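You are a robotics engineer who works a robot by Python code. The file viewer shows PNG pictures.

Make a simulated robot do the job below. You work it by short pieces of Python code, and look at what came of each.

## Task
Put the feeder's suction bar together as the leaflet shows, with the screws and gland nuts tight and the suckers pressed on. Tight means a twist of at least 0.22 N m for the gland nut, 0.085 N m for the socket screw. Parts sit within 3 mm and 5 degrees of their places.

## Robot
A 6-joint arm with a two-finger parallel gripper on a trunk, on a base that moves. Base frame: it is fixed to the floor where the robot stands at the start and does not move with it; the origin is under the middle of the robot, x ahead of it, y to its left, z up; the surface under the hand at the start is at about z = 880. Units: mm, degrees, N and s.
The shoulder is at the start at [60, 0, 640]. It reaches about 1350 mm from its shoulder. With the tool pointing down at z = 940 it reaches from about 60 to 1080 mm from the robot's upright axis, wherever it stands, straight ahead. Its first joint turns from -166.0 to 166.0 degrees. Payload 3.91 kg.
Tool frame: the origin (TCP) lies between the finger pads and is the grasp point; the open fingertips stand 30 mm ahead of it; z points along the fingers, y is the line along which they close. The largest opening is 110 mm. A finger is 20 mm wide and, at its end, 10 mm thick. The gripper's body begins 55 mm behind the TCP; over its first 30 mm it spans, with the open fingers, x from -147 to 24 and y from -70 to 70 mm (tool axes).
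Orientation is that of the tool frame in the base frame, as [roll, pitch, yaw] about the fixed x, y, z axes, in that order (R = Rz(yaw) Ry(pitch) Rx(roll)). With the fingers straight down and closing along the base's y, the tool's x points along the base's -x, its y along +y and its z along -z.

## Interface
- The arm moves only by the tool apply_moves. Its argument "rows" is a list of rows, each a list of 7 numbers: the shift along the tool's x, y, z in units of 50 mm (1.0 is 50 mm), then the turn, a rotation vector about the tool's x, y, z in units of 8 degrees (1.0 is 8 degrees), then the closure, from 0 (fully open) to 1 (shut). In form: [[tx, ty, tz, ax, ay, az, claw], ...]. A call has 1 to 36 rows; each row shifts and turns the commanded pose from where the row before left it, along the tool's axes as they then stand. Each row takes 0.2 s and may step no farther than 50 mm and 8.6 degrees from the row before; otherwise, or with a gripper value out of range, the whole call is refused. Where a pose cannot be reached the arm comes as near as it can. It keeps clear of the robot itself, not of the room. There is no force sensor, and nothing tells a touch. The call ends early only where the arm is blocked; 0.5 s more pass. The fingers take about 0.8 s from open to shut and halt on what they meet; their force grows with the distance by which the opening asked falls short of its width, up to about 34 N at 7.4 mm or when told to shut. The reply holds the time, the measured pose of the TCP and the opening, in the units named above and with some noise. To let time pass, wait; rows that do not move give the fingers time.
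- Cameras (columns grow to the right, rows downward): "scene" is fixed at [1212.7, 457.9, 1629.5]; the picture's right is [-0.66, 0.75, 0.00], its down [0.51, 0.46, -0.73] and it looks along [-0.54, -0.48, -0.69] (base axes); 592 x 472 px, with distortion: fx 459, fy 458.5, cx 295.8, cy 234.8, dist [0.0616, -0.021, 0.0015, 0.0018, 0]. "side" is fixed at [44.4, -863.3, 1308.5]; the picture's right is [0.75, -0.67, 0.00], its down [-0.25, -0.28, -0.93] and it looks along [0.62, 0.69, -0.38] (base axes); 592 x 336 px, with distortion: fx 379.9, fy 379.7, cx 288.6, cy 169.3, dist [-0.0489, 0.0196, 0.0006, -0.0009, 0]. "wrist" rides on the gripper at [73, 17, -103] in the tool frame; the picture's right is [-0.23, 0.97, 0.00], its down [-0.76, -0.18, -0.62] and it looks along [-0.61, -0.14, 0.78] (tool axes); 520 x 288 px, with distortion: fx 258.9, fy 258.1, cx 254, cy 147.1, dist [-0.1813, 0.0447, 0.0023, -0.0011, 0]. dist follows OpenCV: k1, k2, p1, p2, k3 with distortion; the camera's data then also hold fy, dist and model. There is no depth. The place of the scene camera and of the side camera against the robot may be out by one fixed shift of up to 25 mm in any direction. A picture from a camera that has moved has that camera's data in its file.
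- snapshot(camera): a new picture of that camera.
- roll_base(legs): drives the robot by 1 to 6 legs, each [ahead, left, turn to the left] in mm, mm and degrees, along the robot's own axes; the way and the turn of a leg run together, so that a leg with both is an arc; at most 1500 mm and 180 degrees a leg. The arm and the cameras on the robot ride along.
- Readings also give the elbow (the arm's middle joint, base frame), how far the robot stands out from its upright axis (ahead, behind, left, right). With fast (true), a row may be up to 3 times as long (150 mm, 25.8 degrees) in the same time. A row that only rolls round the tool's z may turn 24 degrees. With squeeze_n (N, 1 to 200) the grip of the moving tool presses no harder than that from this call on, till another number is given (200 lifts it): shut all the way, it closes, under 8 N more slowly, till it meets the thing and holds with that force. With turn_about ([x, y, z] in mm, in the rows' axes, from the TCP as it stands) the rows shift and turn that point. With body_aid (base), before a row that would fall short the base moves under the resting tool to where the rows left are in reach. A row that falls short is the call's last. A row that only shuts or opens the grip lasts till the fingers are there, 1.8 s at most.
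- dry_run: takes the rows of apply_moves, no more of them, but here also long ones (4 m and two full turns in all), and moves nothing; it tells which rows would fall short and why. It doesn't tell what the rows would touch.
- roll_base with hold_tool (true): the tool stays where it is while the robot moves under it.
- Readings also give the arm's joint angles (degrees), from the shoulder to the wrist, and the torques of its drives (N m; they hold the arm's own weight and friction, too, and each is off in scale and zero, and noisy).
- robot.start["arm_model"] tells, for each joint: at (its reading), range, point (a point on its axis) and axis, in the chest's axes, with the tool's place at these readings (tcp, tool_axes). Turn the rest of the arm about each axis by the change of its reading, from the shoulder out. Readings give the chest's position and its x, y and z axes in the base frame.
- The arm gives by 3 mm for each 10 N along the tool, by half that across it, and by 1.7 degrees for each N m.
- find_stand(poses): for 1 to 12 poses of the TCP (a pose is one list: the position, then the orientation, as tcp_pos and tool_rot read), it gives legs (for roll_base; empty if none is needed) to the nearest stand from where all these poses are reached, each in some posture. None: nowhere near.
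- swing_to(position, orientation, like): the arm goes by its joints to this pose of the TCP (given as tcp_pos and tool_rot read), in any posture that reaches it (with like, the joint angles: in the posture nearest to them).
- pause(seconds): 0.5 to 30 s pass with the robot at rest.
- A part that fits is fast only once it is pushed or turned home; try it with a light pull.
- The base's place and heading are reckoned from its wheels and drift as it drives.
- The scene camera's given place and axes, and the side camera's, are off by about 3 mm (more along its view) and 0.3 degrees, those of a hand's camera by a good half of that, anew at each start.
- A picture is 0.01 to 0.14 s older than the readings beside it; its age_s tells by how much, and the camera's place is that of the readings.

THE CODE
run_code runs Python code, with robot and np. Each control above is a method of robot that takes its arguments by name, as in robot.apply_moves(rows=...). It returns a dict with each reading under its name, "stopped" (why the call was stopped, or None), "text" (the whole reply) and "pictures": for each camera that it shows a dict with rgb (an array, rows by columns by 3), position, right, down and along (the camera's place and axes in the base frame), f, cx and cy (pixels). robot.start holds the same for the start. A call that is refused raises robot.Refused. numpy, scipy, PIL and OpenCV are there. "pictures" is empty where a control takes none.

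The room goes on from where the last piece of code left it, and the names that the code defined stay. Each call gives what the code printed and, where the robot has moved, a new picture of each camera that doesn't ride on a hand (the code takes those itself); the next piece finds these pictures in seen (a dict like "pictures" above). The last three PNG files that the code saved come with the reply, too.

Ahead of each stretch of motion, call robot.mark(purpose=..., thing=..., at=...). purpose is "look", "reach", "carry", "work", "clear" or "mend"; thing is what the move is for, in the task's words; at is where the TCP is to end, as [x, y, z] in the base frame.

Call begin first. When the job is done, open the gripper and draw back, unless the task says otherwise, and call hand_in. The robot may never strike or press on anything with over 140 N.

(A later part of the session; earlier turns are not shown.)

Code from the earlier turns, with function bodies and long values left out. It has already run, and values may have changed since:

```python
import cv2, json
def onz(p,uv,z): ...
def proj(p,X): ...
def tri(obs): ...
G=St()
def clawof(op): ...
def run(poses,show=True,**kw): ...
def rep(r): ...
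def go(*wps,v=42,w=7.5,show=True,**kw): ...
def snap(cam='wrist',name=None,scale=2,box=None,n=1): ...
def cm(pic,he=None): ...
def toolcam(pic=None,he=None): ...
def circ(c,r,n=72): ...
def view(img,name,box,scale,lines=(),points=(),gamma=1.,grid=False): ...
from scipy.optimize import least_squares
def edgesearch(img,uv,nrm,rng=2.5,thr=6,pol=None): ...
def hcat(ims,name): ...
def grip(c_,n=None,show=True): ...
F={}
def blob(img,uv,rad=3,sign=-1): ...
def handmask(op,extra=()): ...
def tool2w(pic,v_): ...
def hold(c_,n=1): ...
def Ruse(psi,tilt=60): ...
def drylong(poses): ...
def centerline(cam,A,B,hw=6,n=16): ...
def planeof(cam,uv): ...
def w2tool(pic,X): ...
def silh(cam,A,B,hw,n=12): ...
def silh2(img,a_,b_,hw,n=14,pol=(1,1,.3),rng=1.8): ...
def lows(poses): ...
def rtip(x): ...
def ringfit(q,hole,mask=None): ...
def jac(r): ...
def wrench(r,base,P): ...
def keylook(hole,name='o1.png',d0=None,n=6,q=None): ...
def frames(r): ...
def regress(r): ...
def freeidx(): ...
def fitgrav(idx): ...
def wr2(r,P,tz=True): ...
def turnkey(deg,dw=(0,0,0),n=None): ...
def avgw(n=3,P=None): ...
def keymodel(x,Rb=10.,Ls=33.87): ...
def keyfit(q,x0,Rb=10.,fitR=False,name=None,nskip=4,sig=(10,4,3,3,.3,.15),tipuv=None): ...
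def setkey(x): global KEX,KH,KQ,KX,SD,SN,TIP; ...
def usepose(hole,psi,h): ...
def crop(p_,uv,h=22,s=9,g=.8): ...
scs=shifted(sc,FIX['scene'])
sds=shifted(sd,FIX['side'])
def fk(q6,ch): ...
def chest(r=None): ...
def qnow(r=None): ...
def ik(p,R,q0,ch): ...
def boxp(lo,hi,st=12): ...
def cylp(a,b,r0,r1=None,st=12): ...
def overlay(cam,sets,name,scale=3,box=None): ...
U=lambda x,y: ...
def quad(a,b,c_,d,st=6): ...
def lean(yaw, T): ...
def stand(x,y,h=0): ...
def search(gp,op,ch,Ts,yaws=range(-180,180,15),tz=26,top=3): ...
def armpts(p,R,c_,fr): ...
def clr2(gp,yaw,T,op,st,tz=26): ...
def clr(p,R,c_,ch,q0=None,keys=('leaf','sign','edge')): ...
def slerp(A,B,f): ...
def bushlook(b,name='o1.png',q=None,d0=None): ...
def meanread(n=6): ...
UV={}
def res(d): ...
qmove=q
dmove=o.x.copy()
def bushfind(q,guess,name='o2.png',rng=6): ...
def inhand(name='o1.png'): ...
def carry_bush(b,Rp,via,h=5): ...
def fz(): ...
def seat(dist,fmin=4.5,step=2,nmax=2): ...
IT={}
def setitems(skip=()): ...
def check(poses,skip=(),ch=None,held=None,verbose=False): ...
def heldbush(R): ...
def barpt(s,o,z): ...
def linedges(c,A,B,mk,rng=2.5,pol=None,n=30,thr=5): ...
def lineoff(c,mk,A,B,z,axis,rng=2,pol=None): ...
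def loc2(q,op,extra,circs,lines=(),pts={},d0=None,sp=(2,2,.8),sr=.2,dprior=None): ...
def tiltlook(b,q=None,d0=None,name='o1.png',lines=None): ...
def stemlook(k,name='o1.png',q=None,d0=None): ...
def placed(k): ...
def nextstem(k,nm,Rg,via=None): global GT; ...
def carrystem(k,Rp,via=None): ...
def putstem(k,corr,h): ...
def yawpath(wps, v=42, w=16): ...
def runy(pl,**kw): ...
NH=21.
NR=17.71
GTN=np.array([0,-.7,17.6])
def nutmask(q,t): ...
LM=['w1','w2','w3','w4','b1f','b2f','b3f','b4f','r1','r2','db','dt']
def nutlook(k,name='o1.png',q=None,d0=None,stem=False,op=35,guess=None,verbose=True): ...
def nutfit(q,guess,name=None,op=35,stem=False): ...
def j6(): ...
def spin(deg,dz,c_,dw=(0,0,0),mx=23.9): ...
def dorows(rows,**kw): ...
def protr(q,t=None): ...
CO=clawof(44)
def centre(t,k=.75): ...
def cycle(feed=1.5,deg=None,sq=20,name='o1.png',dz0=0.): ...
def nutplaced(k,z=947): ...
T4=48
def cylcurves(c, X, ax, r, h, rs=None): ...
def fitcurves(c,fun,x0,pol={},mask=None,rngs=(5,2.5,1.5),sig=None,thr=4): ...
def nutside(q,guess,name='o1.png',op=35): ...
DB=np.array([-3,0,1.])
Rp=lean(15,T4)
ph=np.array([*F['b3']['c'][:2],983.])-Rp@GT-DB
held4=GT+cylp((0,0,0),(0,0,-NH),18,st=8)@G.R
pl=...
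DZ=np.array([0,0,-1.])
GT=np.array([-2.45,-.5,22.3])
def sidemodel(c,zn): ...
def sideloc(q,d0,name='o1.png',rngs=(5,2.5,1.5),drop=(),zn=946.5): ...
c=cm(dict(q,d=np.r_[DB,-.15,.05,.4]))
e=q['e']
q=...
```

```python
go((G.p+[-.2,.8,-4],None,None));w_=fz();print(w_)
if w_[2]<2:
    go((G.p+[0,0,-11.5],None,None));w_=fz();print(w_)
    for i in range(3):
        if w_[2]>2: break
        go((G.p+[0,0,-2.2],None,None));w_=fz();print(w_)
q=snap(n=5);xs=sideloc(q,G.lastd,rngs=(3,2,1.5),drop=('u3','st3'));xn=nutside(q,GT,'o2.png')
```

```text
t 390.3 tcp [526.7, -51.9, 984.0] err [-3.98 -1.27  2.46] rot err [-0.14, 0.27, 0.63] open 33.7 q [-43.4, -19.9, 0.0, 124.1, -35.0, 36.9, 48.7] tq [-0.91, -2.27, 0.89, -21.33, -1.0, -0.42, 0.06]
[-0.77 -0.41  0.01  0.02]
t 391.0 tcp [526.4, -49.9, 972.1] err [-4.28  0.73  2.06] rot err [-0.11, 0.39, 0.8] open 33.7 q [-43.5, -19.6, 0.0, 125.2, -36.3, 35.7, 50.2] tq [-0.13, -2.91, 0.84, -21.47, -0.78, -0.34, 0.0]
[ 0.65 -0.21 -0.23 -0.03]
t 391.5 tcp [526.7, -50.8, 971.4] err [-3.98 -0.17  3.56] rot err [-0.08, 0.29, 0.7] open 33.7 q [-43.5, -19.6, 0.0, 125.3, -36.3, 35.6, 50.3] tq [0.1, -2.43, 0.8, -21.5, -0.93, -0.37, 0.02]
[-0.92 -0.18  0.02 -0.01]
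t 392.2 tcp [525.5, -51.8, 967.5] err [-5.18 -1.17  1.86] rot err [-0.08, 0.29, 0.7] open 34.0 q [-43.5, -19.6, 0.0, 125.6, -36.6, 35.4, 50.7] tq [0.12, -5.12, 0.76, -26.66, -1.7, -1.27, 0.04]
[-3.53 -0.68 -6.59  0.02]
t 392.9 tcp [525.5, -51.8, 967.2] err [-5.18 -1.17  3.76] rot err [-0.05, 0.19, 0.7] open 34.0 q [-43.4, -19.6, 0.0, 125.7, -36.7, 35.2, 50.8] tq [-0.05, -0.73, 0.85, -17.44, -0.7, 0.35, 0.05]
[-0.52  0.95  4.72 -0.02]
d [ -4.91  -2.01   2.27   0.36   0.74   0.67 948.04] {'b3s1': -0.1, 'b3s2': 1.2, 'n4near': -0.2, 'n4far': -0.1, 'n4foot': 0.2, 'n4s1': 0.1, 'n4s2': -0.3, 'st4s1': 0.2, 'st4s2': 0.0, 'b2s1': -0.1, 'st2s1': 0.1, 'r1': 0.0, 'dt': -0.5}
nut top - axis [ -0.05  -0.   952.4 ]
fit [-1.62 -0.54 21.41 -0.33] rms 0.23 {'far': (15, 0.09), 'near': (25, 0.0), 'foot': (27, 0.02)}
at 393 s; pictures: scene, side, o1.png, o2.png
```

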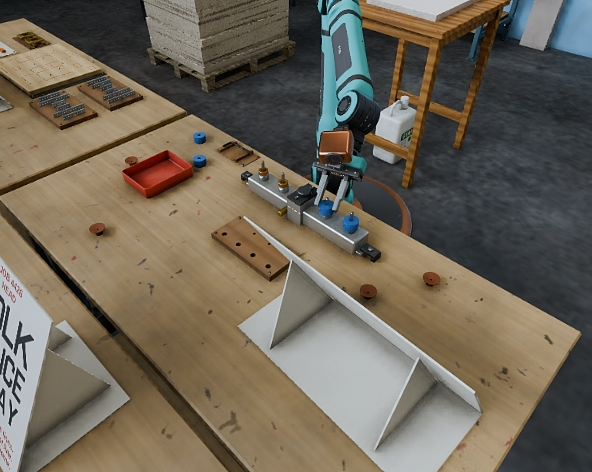

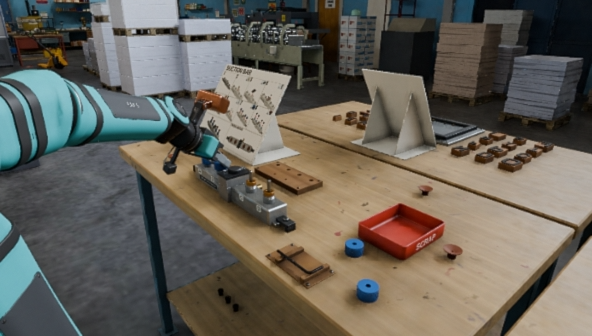

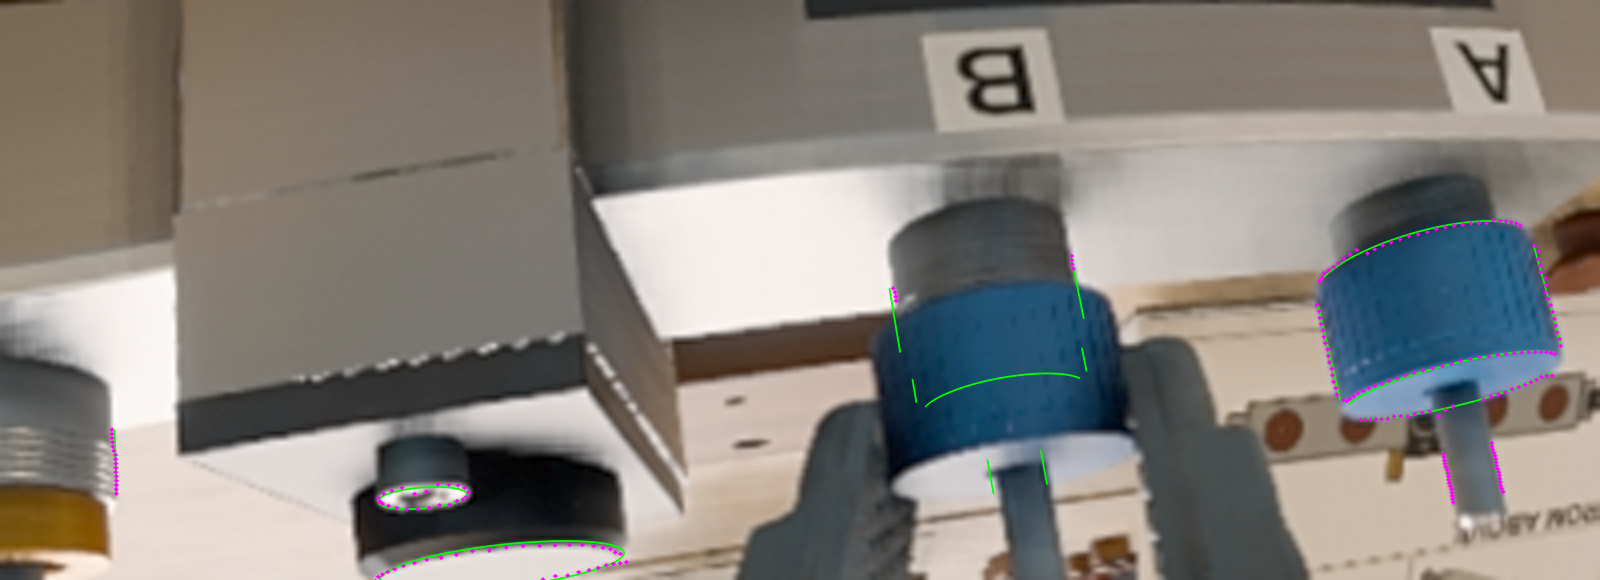

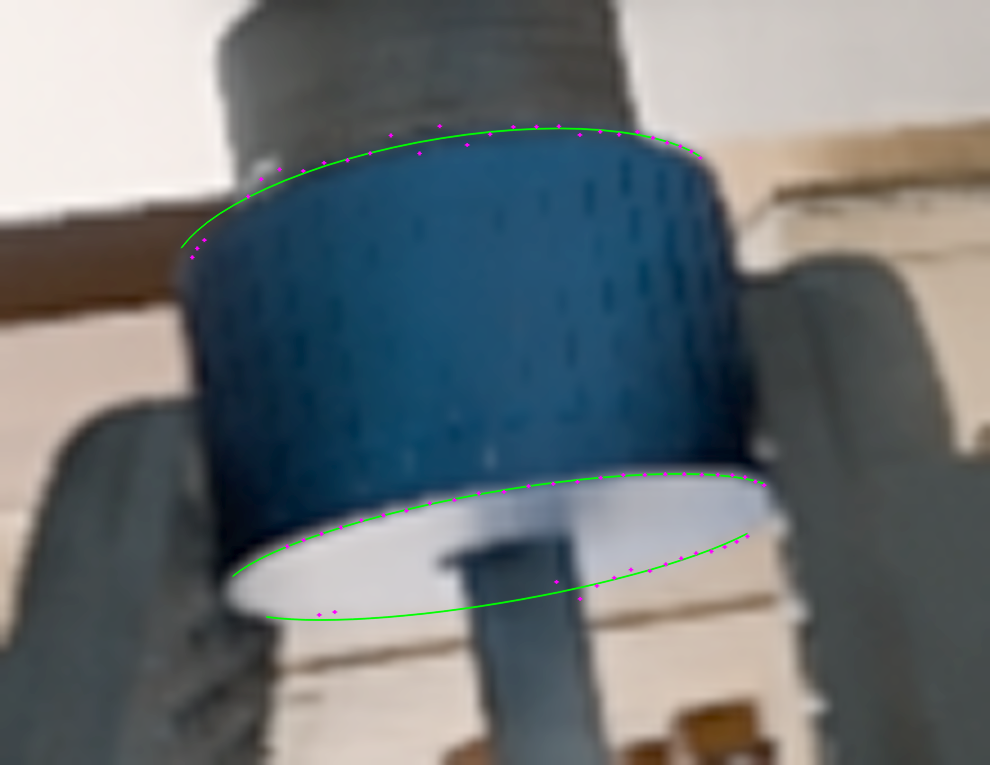

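```python
X0=G.p+G.R@GT;X1=np.array([545.7,-47.4,949.0]);G1=np.array([0,0,16.8]);Ga=GT.copy()
keys=[(.25,30,30),(.5,70,12),(.7,120,2),(1,194,0)]
c0=G.c;G.c=clawof(46)
pl=yawpath([(X0+(X1-X0)*f-lean(y,T)@(Ga+(G1-Ga)*min(1,(48-T)/48)),y,clawof(46) if f<1 else CO,T) for f,y,T in keys],w=22);G.c=c0
print([np.round(R_.T@(X1-p_),1).tolist() for p_,R_,_ in pl[0]])
if check(pl[0],skip=['st3','b3'])>=8:
    robot.mark(purpose='work',thing='gland nut',at=pl[0][-1][0].tolist());dorows(hold(clawof(46)),show=False);runy(pl);GT=np.array([0,-.45,16.8])
    print(fz());q=snap(n=4);t,_=nutfit(q,GT,'o1.png',44,True);protr(q,t)
```

```text
[[0.5, -0.9, 20.6], [0.7, -0.7, 20.1], [0.8, 0.0, 20.0], [1.0, -0.6, 19.3], [1.0, -0.3, 18.8], [0.6, 0.7, 18.6], [0.3, 0.4, 18.2], [0.1, 0.3, 17.8], [-0.2, 0.8, 17.4], [-0.3, 0.3, 17.2], [-0.2, 0.0, 17.1], [-0.1, -0.1, 16.9], [0.0, 0.0, 16.8]]
13 rows {'items': (11, 'fing', 0)} lowest (88, 'cam', 0) q min [-41, -18, 106, -28, 36, -159] max [-31, -4, 124, 9, 79, 40]
t 396.8 tcp [542.7, -46.7, 969.0] err [-3.   0.7  3.2] rot err [-0.15, 0.17, 0.7] open 43.8 q [-35.1, -5.3, 0.0, 106.4, 0.0, 79.0, -159.6] tq [-0.92, -17.63, 0.59, -20.39, -0.35, 0.66, 0.01]
[ 0.15 -0.04 -0.33  0.02]
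nut top in tool [-1.24 -0.16 15.74] n 38 32 16 rms 0.19
  c [544.46 -47.55 950.06] r 17.71 rms 0.00 n None
  c [544.46 -47.55 950.06] r 4.43 rms 0.00 n None
stem stands out 18.5 (score 51, side -0.6 px)
at 397 s; pictures: scene, side, o1.png
```

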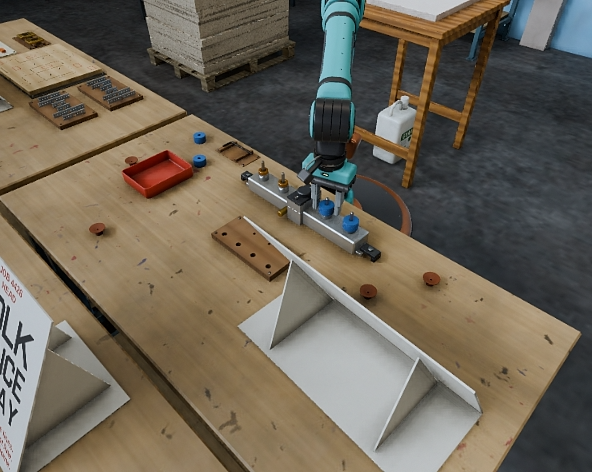

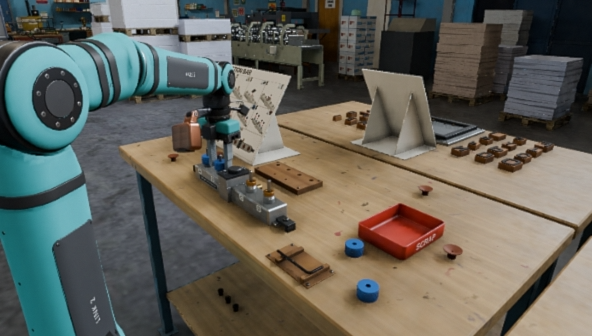

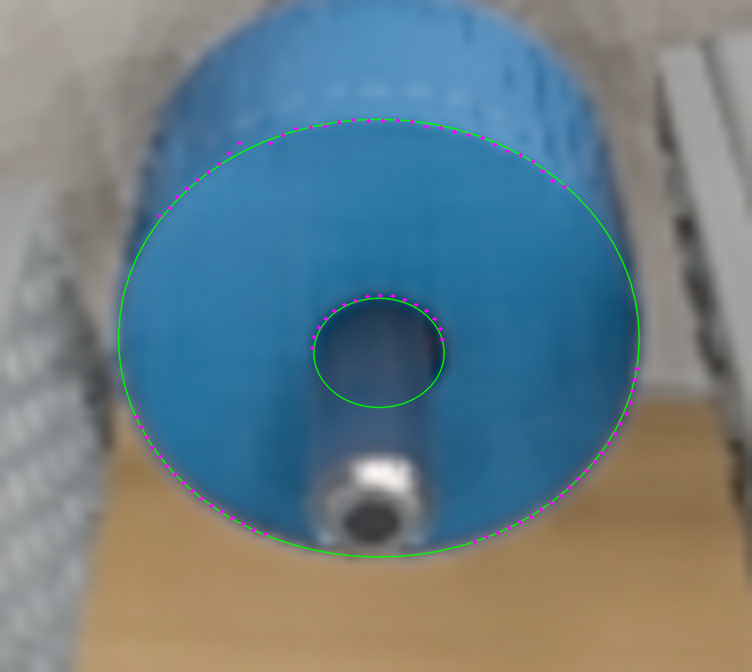

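```python
def stroke(t=None,pieces=1,feed=1.4,sq=20,shut=True):
    rows=[]
    if t is not None:
        sh=np.array([t[0]+.2,t[1]+.45]);sh=np.where(np.abs(sh)>.6,.7*sh,0)
        if sh.any(): rows=[[sh[0]/50,sh[1]/50,0,0,0,0,CO]]
    if shut: rows+=hold(1)
    deg=167-j6()
    for i in range(pieces):
        dorows(rows+spin(deg/pieces,feed*deg/335/pieces,1),squeeze_n=sq,show=False);rows=[];w_=fz();print('  J6 %.0f'%j6(),'F,Tz',w_,'tq6',G.r['joint torques'][6])
        if w_[3]>.2: break
    return w_
def unwind(w_):
    dw=np.clip(w_[:2]*.08,-.7,.7);dorows(hold(CO)+spin(-167-j6(),0,CO,dw=(*dw,0)),show=False)
    q=snap(n=4);t,_=nutfit(q,GT,None,44,True);return t,protr(q,t)
def rundown(w_,nmax=5):
    for i in range(nmax):
        if w_[3]>.2: break
        t,h=unwind(w_);w_=stroke(t,pieces=1 if h<22 else 3)
    q=snap(n=4);t,_=nutfit(q,GT,'o1.png',35,True);protr(q,t);rep(G.r);return w_
w_=stroke(t);w_=rundown(w_,4)
```

```text
J6 168 F,Tz [ 1.53 -2.47  3.4  -0.06] tq6 -0.09
nut top in tool [-0.31 -0.71 15.8 ] n 36 35 16 rms 0.28
stem stands out 19.9 (score 61, side -1.0 px)
  J6 168 F,Tz [ 5.16  5.53  0.96 -0.05] tq6 -0.04
nut top in tool [-0.44 -0.28 15.61] n 37 36 16 rms 0.28
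stem stands out 20.9 (score 58, side -0.6 px)
  J6 167 F,Tz [ 4.74 -0.94 -2.55 -0.01] tq6 -0.04
nut top in tool [-1.61 -1.02 16.95] n 35 35 16 rms 0.34
stem stands out 22.4 (score 70, side -0.9 px)
  J6 -56 F,Tz [3.88 0.28 1.89 0.08] tq6 0.07
  J6 56 F,Tz [0.13 5.24 0.99 0.08] tq6 0.09
  J6 167 F,Tz [ 3.4  -2.14  1.16  0.22] tq6 0.19
nut top in tool [-0.18 -0.48 14.91] n 29 36 16 rms 0.21
  c [544.51 -47.59 945.33] r 17.71 rms 0.00 n None
  c [544.51 -47.59 945.33] r 4.43 rms 0.00 n None
stem stands out 22.7 (score 65, side -0.6 px)
t 426.6 tcp [540.4, -47.9, 962.4] err [-4.59 -0.13  2.16] rot err [-0.08, 0.21, 0.4] open 35.0 q [-35.2, -5.3, 0.0, 106.9, 0.0, 78.6, 167.3] tq [-1.48, -16.84, 0.81, -19.33, 0.45, 0.98, 0.19]
at 427 s; pictures: scene, side, o1.png
```

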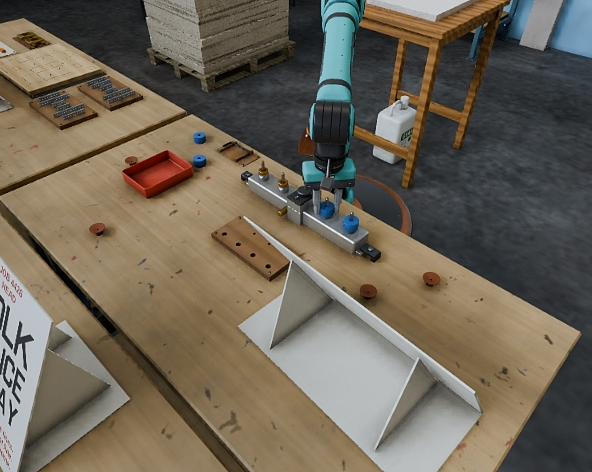

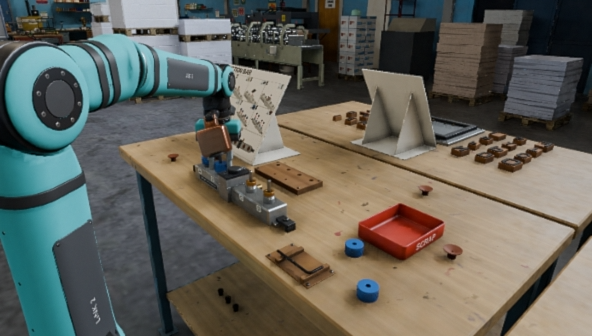

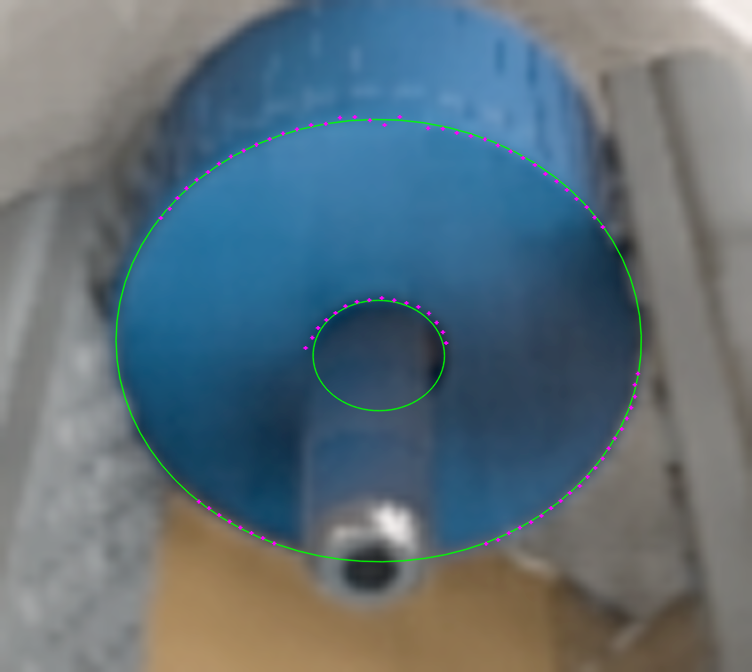

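```python
def tighten(back=90,sq=25,step=23.5,goal=.33):
    if back:
        w_=fz();dw=np.clip(w_[:2]*.08,-.7,.7);dorows(hold(CO)+spin(167-back-j6(),0,CO,dw=(*dw,0))+hold(1),squeeze_n=sq,show=False);print('gripped',fz())
    while j6()<160:
        dorows(spin(min(step,167-j6()),0,1),squeeze_n=sq,show=False);w_=fz();print('  J6 %.0f'%j6(),'F,Tz',w_,'tq6',G.r['joint torques'][6],'open',G.r['opening'])
        if w_[3]>goal: break
    return w_
w_=tighten()
for i in range(2): r=robot.pause(seconds=.5);print(wr2(r,G.p+G.R@GT))
```

```text
gripped [ 5.5   3.27 -3.09  0.16]
  J6 100 F,Tz [2.48 3.77 0.87 0.11] tq6 0.11 open 34.9
  J6 123 F,Tz [ 2.06 -2.26  0.84  0.3 ] tq6 0.28 open 35.5
  J6 147 F,Tz [2.66 1.79 1.41 0.24] tq6 0.24 open 34.1
  J6 167 F,Tz [-0.73 -0.53  0.56  0.09] tq6 0.08 open 35.4
[-1.91 -0.75  0.55  0.09]
[-2.07  0.02  1.27  0.19]
at 434 s; pictures: scene, side
```

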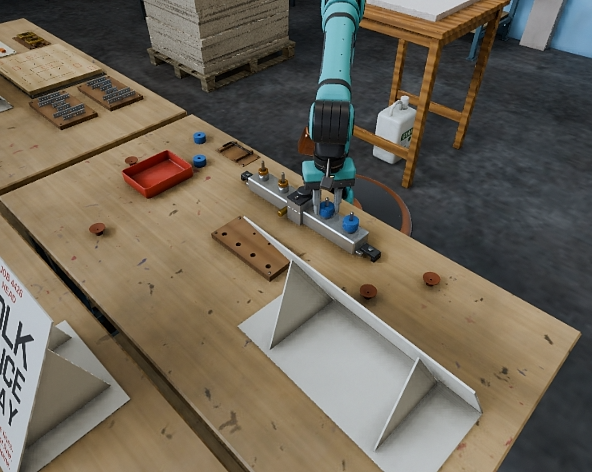

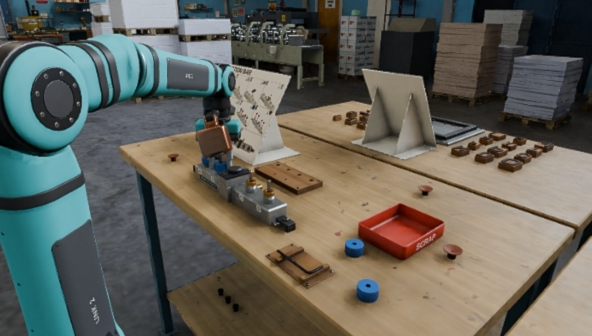

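```python
w_=tighten(back=60,sq=200,step=12,goal=.36)
r=robot.pause(seconds=.5);print(wr2(r,G.p+G.R@GT));rep(r)
```

```text
gripped [ 2.16 -3.17  1.05 -0.29]
  J6 118 F,Tz [4.26 2.41 0.72 0.6 ] tq6 0.59 open 34.1
[2.8  2.56 1.   0.31]
t 437.0 tcp [541.4, -47.3, 961.8] err [-3.8   0.69  1.56] rot err [0.08, 0.21, 1.8] open 33.9 q [-35.0, -5.4, 0.0, 107.0, 0.2, 78.3, 118.0] tq [1.19, -18.57, 1.14, -18.57, -0.5, 1.29, 0.3]
at 437 s; pictures: scene, side
```

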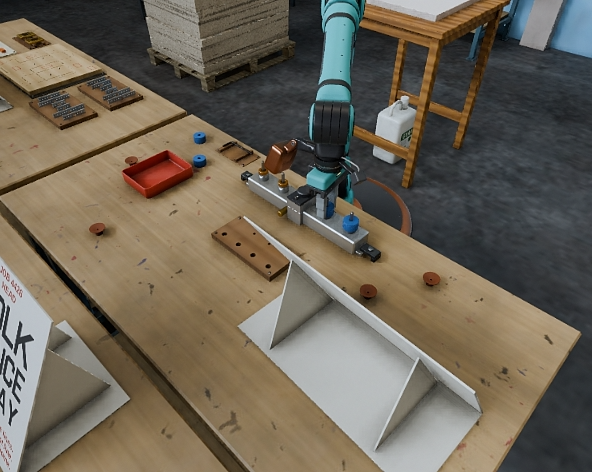

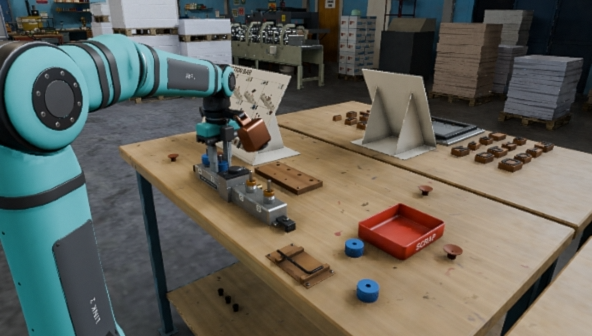

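```python
nutplaced('3')
TC=[tri([(scs,U(*a)),(sds,U(*b))]) for a,b in[((500,452),(1214,742)),((578,493),(1075,673)),((440,568),(1203,611)),((366,517),(1334,668))]];print(TC)
p_=G.pics[132];c=cm(p_);print('blue2',onz(c,blob(p_['rgb'],U(303,481),3,-1),897.7),'blue1',onz(c,blob(p_['rgb'],U(33,421),3,-1),897.7))
c=cm(dict(qmove,d=dmove));print('blue2',onz(c,UV['n2h'],897.7));print(G.yaw)
T_=np.array([t_[0] for t_ in TC]);IT['tray']=np.vstack([quad(T_[i],T_[(i+1)%4],[*T_[(i+1)%4][:2],877],[*T_[i][:2],877],5) for i in range(4)])
```

```text
[(array([ 612.75, -573.5 ,  908.2 ]), [0.66, 0.66]), (array([ 610.62, -462.46,  910.86]), [0.38, 0.38]), (array([ 760.21, -467.18,  909.05]), [1.63, 1.63]), (array([ 757.29, -578.72,  907.71]), [0.03, 0.03])]
blue2 [ 567.65 -491.01  897.7 ] blue1 [ 485.76 -588.34  897.7 ]
blue2 [ 567.05 -489.58  897.7 ]
-84.80000000000001
at 437 s; pictures: none, as the robot has not moved
```

```python
def tonut(k,nm,N,yaw,via,dd):
    hov=N+[0,0,44]-dd;c0=G.c;G.c=CO
    pl=yawpath([(G.p+[0,0,50],None,None)]+via+[(hov+[0,8,18],yaw,clawof(48)),(hov,yaw,None)]);G.c=c0
    if check(pl[0],skip=['b'+k,'n'+k,'st'+k,nm])<15: return None
    robot.mark(purpose='clear',thing='gland nut',at=(G.p+[0,0,50]).tolist());dorows(hold(CO),show=False)
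    robot.mark(purpose='reach',thing='gland nut',at=(N+[0,0,18]).tolist());runy(pl);q=snap(name='o1.png',scale=2,n=6)
    q['d']=np.r_[dd,0,0,.3];c=cm(q);uv=proj(c,N).ravel();im=cv2.GaussianBlur(q['rgb'].astype(np.float32)[...,2],(0,0),2);u,v=np.round(uv).astype(int);w=im[v-9:v+10,u-9:u+10];j=np.unravel_index(w.argmin(),w.shape);g=onz(c,(u-9+j[1],v-9+j[0]),897.7)
    x,L_,E_=fitcurves(c,lambda y:dict({k_:v_ for k_,v_ in cylcurves(c,y,DZ,NR,NH).items() if k_ in('far','near','foot')},hole=circ(y,4.43,24)),g,rngs=(2.5,1.5,1.5),sig=np.array([10,10,1.5])/.3)
    view(c['rgb'],'o2.png',(uv[0]-40,uv[1]-45,uv[0]+40,uv[1]+35),7,L_,E_,gamma=.7);q['X']=x;return q
q=tonut('3','blue2',np.array([567.2,-489.8,897.7]),20,[((590,-130,1022),-60,None),((580,-400,990),10,None)],np.array([-.5,-.5,1.8]))
```

```text
14 rows {'items': (23, 'fing', 4)} lowest (113, 'servo', 13) q min [-35, -11, 101, 0, 76, -36] max [16, -5, 114, 0, 84, 119]
t 441.9 tcp [565.1, -490.1, 941.6] err [-2.6 -0.8  1.7] rot err [0.38, 0.14, 0.4] open 48.1 q [16.2, -10.4, 0.0, 113.9, 0.2, 76.5, -36.6] tq [-1.23, -11.92, 0.96, -20.04, -0.3, 0.26, 0.03]
fit [ 567.18 -488.78  899.95] rms 0.15 {'far': (30, -0.01), 'near': (30, -0.1), 'foot': (30, 0.0), 'hole': (24, -0.09)}
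at 442 s; pictures: scene, side, o1.png, o2.png
```

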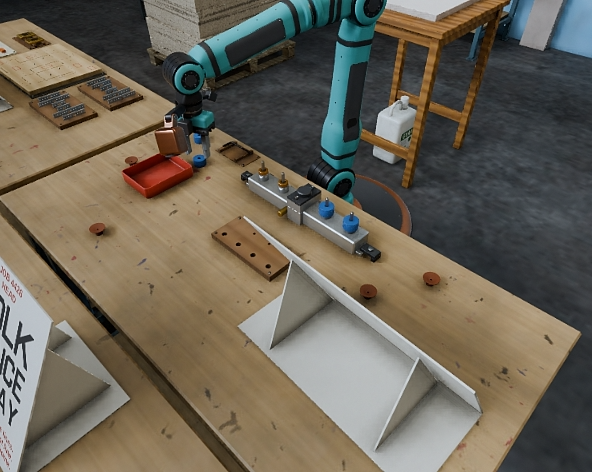

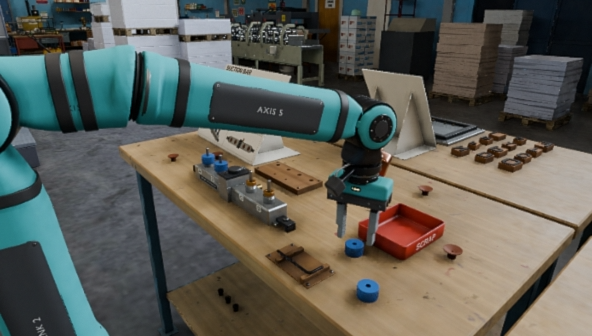

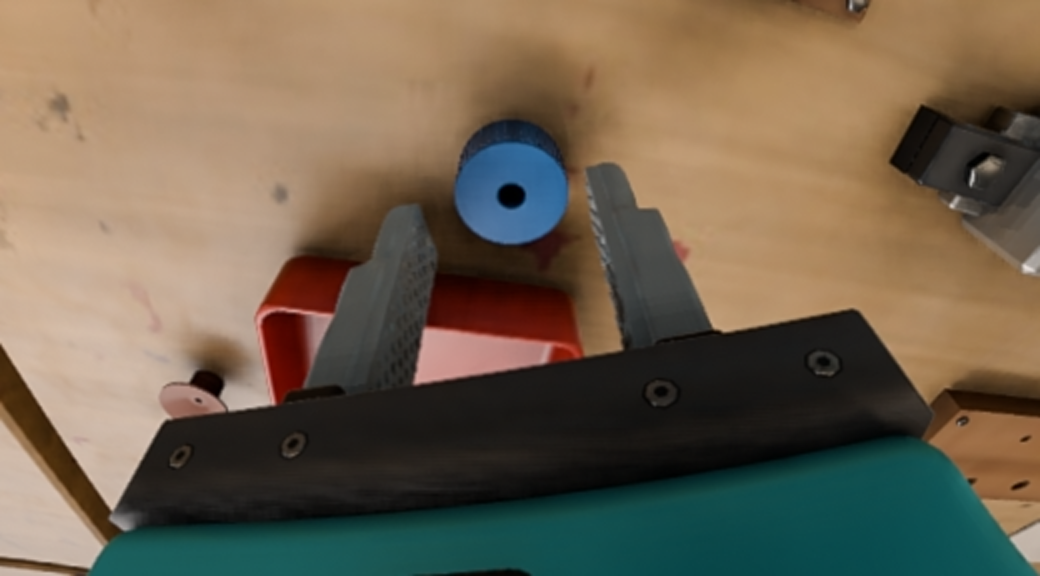

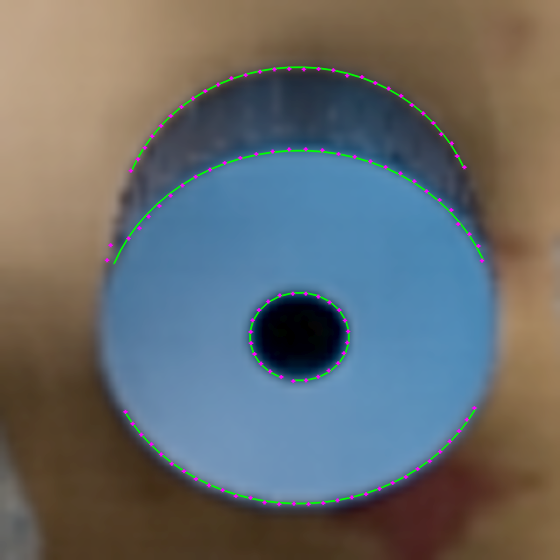

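```python
def picknut(q,nm):
    global GT
    GT=GTN.copy();GT[1]=-.5;pg=q['X']-G.R@GT-q['d'][:3];print(pg-G.p)
    go((pg,None,clawof(45)));grip(1,20);print(fz());IT.pop(nm)
    q1=snap(n=5);tc=toolcam(q1)
    x,L_,E_=fitcurves(tc,lambda y:dict({k_:v_ for k_,v_ in cylcurves(tc,y,np.array([0,0,1.]),NR,NH).items() if k_ in('far','near','foot')},hole=circ(y,4.43,24)),GT,mask=handmask(37),rngs=(3,1.5,1.5),sig=np.array([10,10,.7])/.3)
    GT=x.copy();return q1
def carrynut(k,yaw,via):
    Bn=np.array([*F['b'+k]['c'][:2],980.]);ph=Bn-lean(yaw,0)@GT-DB
    pl=yawpath([(G.p+[0,0,25],None,None)]+via+[(ph+[4,-24,32],yaw,None),(ph+[0,0,21],yaw,None),(ph,yaw,None)])
    if check(pl[0],skip=['st'+k],held=GT+cylp((0,0,0),(0,0,NH),18,st=8))<12: return None
    robot.mark(purpose='carry',thing='gland nut',at=(ph-[0,0,30]).tolist());runy(pl);print(fz());q=snap(name='o2.png',scale=2,n=6);return q
def nutlook(k,name='o1.png',q=None,d0=None):
    q=q or snap(n=5);t=GT;d0=G.lastd if d0 is None else d0
    ob=loc2(q,35,nutmask(q,t),LM,[],{'rh1':2.2,'rh2':2.2},d0,dprior=[*DB,-.15,.05,.3],sp=(2,2,1));c=cm(q)
    X=tool2w(q,t);q['e']=X-[*F['b'+k]['c'][:2],0];q['t']=t;print('nut top - boss axis',q['e'])
    if name:
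        uv=proj(c,X).ravel();box=(uv[0]-42,uv[1]-70,uv[0]+42,uv[1]+32)
        hcat([view(q['rgb'],None,box,7,[proj(c,circ(X,NR)),proj(c,circ(X,4.43)),proj(c,circ([*F['b'+k]['c'][:2],969.],3.85)),proj(c,circ(F['b'+k+'f']['c'],13.5))],[o_[3] for o_ in ob],gamma=.7),view(q['rgb'],None,box,7,gamma=.7)],name)
    return q
q1=picknut(q,'blue2')
if 33<G.r['opening']<37 and abs(GT[0])<3:
    DB=np.array([-1.7,-1.6,1.0]);LM=['w1','w2','b1f','b2f','r1','r2','db','dt']
    q=carrynut('2',186,[((572,-440,985),55,None),((570,-300,1025),150,None)]);q=nutlook('2',q=q,d0=[*DB,-.15,.05,.3])
```

```text
[ -0.2    1.49 -24.15]
t 443.6 tcp [564.5, -486.9, 916.1] err [-3.    0.91  0.35] rot err [0.34, 0.23, 0.4] open 45.3 q [15.9, -10.0, 0.0, 116.2, 0.2, 73.9, -36.3] tq [0.11, -11.5, 0.93, -20.14, -0.23, 0.32, -0.05]
t 444.5 tcp [564.4, -487.2, 915.9] err [-3.1   0.61  0.15] rot err [0.27, 0.42, 0.4] open 34.2 q [15.9, -9.9, 0.0, 116.2, 0.2, 73.9, -36.4] tq [-0.25, -12.98, 1.0, -19.65, -0.19, 0.41, 0.0]
[ 0.41 -0.09  0.43  0.01]
fit [ 0.51 -0.5  17.15] rms 0.15 {'far': (26, -0.04), 'near': (28, 0.05), 'foot': (28, 0.01), 'hole': (24, -0.0)}
14 rows {'items': (21, 'fing', 13), 'held': (16, '', 13)} lowest (111, 'servo', 0) q min [-21, -13, 107, 0, 76, -166] max [16, -10, 114, 0, 86, -36]
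t 447.9 tcp [534.8, -191.7, 998.8] err [-3.28 -1.35  2.65] rot err [0.36, 0.34, 0.6] open 34.2 q [-20.7, -12.7, 0.0, 109.9, 0.5, 82.9, -165.9] tq [0.3, -9.34, 0.72, -19.97, -0.39, 0.65, 0.05]
[0.01 0.32 0.38 0.06]
loc2 176 d [-0.21 -0.84  2.03 -0.14  0.38  0.6 ] tcp [ 537.87 -191.19  998.18] cost 139 ['w1', 'b1f', 'b2f', 'r1', 'r2', 'db', 'dt']
nut top - boss axis [  1.37   0.73 981.03]
at 448 s; pictures: scene, side, o2.png, o1.png
```

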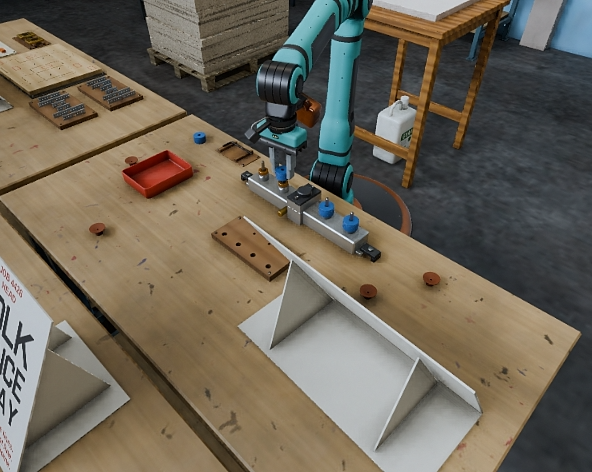

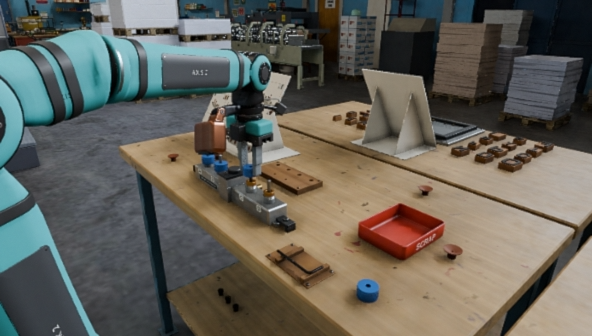

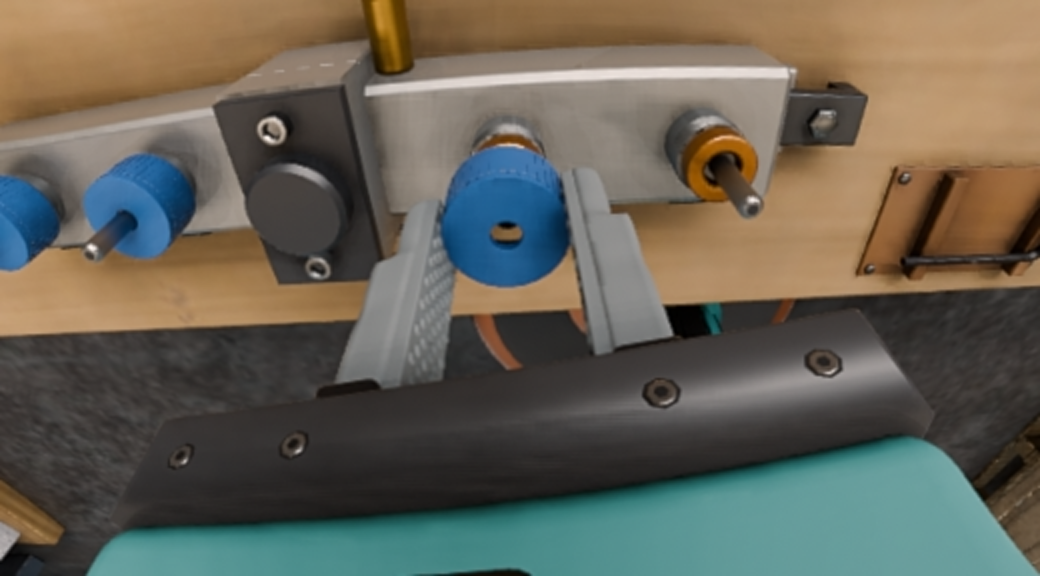

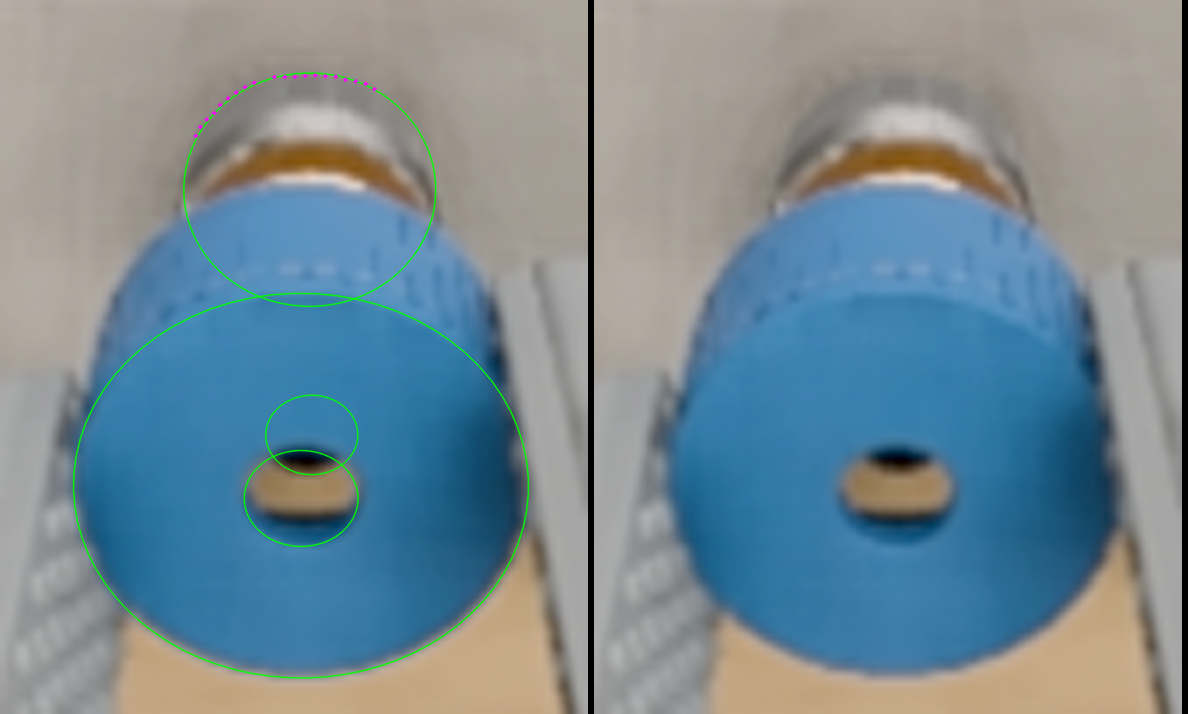

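```python
def lowernut(corr,z):
    go((G.p+[corr[0],corr[1],-(z-970.5)],None,None));w_=fz();print(w_)
    if w_[2]>2: return w_,False
    run([(G.p-[0,0,9],G.R,1),(G.p-[0,0,15.5],G.R,1)]);w_=fz();print(w_)
    for i in range(3):
        if w_[2]>2 or w_[2]<-3: break
        go((G.p+[0,0,-2.2],None,None));w_=fz();print(w_)
    return w_,True
w_,ok=lowernut((-1.1,-.3),981.0)
q=snap(n=4);t,_=nutfit(q,GT,'o1.png',35,True);h=protr(q,t)
```

```text
t 448.4 tcp [534.9, -192.4, 988.6] err [-2.08 -1.75  2.95] rot err [0.26, 0.43, 0.4] open 34.2 q [-20.7, -12.8, 0.0, 111.1, 0.4, 81.9, -165.8] tq [-0.46, -9.54, 0.88, -20.3, -0.36, 0.6, -0.05]
[-0.07 -0.05 -0.2  -0.04]
t 449.2 tcp [534.6, -191.1, 974.0] err [-2.38 -0.45  3.85] rot err [0.26, 0.43, 0.4] open 34.2 q [-20.8, -12.6, 0.0, 112.6, 0.4, 80.2, -165.7] tq [-1.05, -9.83, 0.7, -20.35, -0.26, 0.53, 0.04]
[-0.16 -0.6  -0.28  0.05]
t 450.2 tcp [533.2, -191.2, 970.2] err [-3.78 -0.55  2.25] rot err [0.26, 0.43, 0.4] open 33.8 q [-20.7, -12.6, 0.0, 112.8, 0.4, 80.0, -165.8] tq [0.22, -8.95, 0.94, -20.57, -0.71, 0.56, -0.05]
[-0.93  1.31 -0.21 -0.05]
t 450.6 tcp [533.2, -191.2, 970.1] err [-3.78 -0.55  4.35] rot err [0.34, 0.54, 0.4] open 33.8 q [-20.7, -12.6, 0.0, 112.8, 0.4, 80.0, -165.8] tq [1.82, -6.67, 1.03, -18.08, -0.96, 0.58, -0.06]
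[-1.4   2.55  4.37 -0.05]
nut top in tool [-0.86 -0.66 19.32] n 29 33 16 rms 0.30
  c [ 536.05 -190.08  946.43] r 17.71 rms 0.00 n None
  c [ 536.05 -190.08  946.43] r 4.43 rms 0.00 n None
stem stands out 17.3 (score 51, side 0.2 px)
at 451 s; pictures: scene, side, o1.png
```

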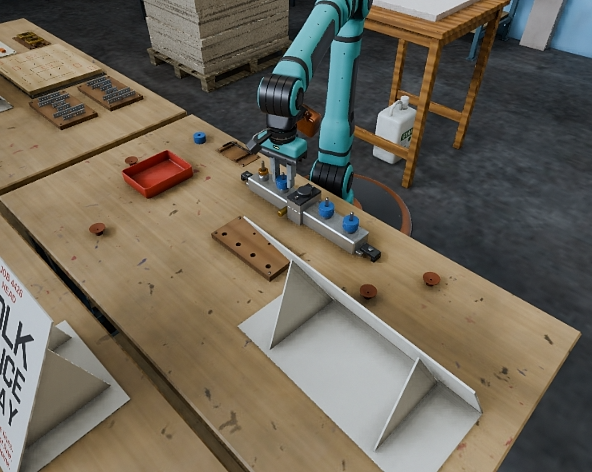

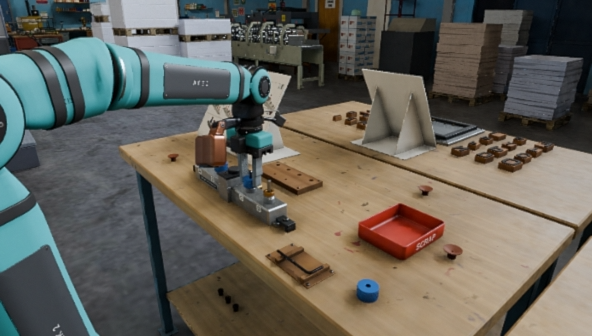

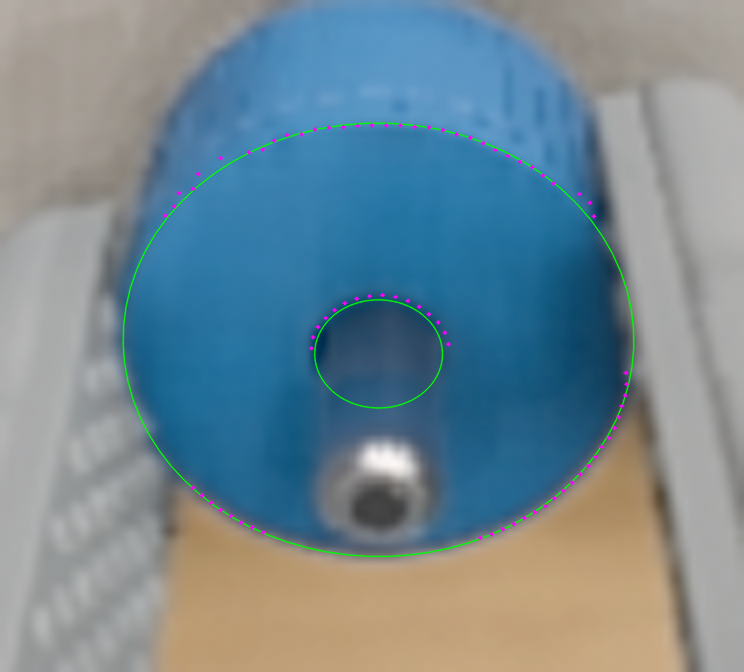

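```python
def stroke(t=None,pieces=1,feed=1.35,sq=200,shut=True,dw=(0,0,0)):
    rows=[]
    if t is not None:
        sh=np.array([t[0]+.2,t[1]+.45]);sh=np.where(np.abs(sh)>.6,.7*sh,0)
        if sh.any(): rows=[[sh[0]/50,sh[1]/50,0,0,0,0,CO]]
    if shut: rows+=hold(1)
    deg=167-j6();seen_=0
    for i in range(pieces):
        if seen_:
            while j6()<158:
                dorows(spin(11,0,1),squeeze_n=sq,show=False);w_=fz();print('   J6 %.0f'%j6(),'F,Tz',w_,'open',G.r['opening'])
                if w_[3]>.3: break
            break
        dorows(rows+spin(deg/pieces,feed*deg/335/pieces,1,dw=dw if i==0 else (0,0,0)),squeeze_n=sq,show=False);rows=[];w_=fz();print('  J6 %.0f'%j6(),'F,Tz',w_,'open',G.r['opening'])
        if w_[3]>.3: break
        seen_=w_[3]>.17
    return w_
def rundown(w_,nmax=5):
    for i in range(nmax):
        if w_[3]>.3: break
        t,h=unwind(w_);w_=stroke(t,pieces=1 if h<21.6 else 5)
        if h>=21.6: break
    q=snap(n=4);t,_=nutfit(q,GT,'o1.png',35,True);protr(q,t);rep(G.r);return w_
robot.mark(purpose='work',thing='gland nut',at=(G.p-[0,0,6]).tolist())
w_=stroke(None,feed=1.0,shut=False,dw=(*np.clip(w_[:2]*.1,-.5,.5),0));w_=rundown(w_,4)
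```

```text
J6 167 F,Tz [ 0.78 -1.3   7.77  0.01] open 33.6
nut top in tool [-0.42 -0.47 16.08] n 35 34 16 rms 0.34
stem stands out 18.9 (score 62, side 0.3 px)
  J6 167 F,Tz [ 8.01  2.81 -0.04 -0.06] open 33.7
nut top in tool [-1.07 -0.74 16.02] n 35 37 16 rms 0.39
stem stands out 20.6 (score 62, side 0.4 px)
  J6 167 F,Tz [ 4.25  0.55  0.04 -0.01] open 34.5
nut top in tool [-0.66 -0.31 16.11] n 37 34 16 rms 0.26
stem stands out 21.9 (score 63, side 0.6 px)
  J6 -100 F,Tz [-0.19  1.95  0.52  0.07] open 35.3
  J6 -34 F,Tz [ 1.98 -0.88  0.32  0.41] open 34.3
nut top in tool [ 2.51  0.06 11.21] n 28 22 10 rms 0.46
  c [ 535.75 -192.31  950.31] r 17.71 rms 0.00 n None
  c [ 535.75 -192.31  950.31] r 4.43 rms 0.00 n None
stem stands out 23.6 (score 71, side -2.4 px)
t 476.7 tcp [533.8, -190.8, 963.4] err [-3.48 -0.48  1.88] rot err [0.12, 0.16, 1.06] open 34.3 q [-20.9, -12.5, 0.0, 113.5, 0.1, 79.0, -34.0] tq [-1.1, -10.01, 0.68, -19.91, 0.19, 0.69, 0.4]
at 477 s; pictures: scene, side, o1.png
```

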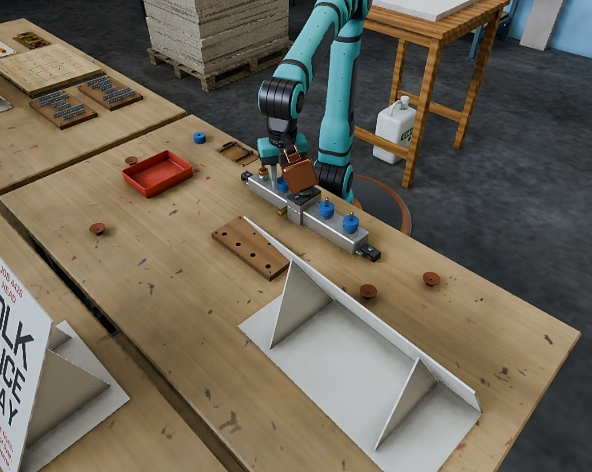

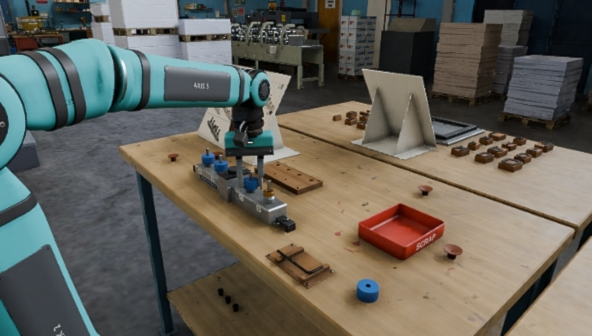

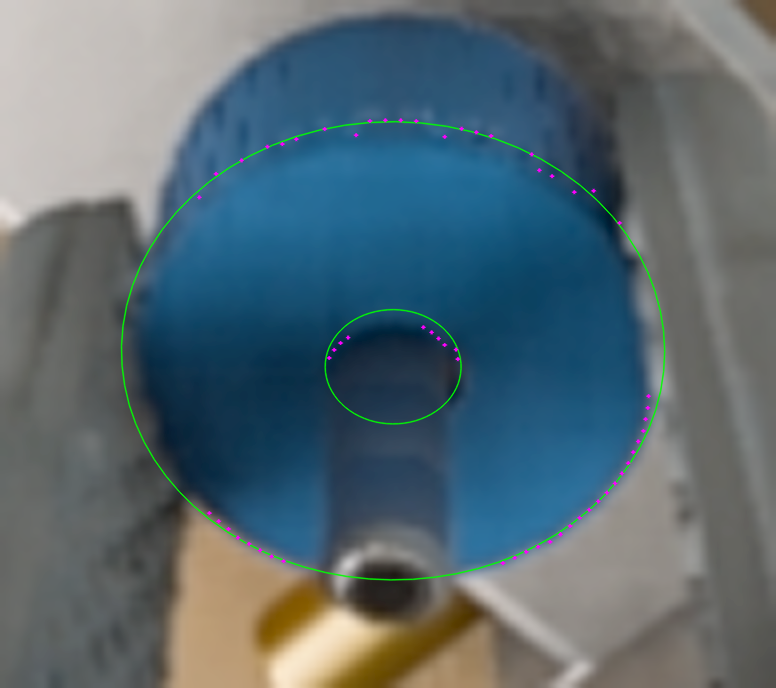

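```python
nutplaced('2');print(G.yaw)
q=tonut('2','blue1',np.array([485.0,-587.5,897.7]),115,[((515,-300,1020),70,None),((490,-520,985),110,None)],np.array([-.5,.3,0]))
```

```text
53.84000000000003
13 rows {'items': (12, 'fing', 2)} lowest (115, 'servo', 12) q min [-21, -18, 109, 0, 77, -146] max [31, -12, 117, 0, 86, -33]
at 477 s; pictures: none, as the robot has not moved
```

```python
q=tonut('2','blue1',np.array([485.0,-587.5,897.7]),115,[((515,-245,1026),65,None),((490,-520,985),110,None)],np.array([-.5,.3,0]))
```

```text
13 rows {'items': (18, 'fing', 3)} lowest (115, 'servo', 12) q min [-21, -19, 109, 0, 77, -146] max [31, -12, 117, 0, 86, -33]
t 481.2 tcp [485.5, -587.8, 944.2] err [0.  0.  2.5] rot err [-0.04, 0.31, 0.4] open 48.0 q [30.9, -13.7, 0.0, 116.6, -0.1, 77.2, -146.4] tq [-1.07, -7.74, 0.46, -20.43, -0.26, 0.55, 0.01]
fit [ 482.58 -584.11  897.49] rms 0.16 {'far': (30, -0.0), 'near': (29, -0.21), 'foot': (30, 0.09), 'hole': (24, -0.01)}
at 481 s; pictures: scene, side, o1.png, o2.png
```

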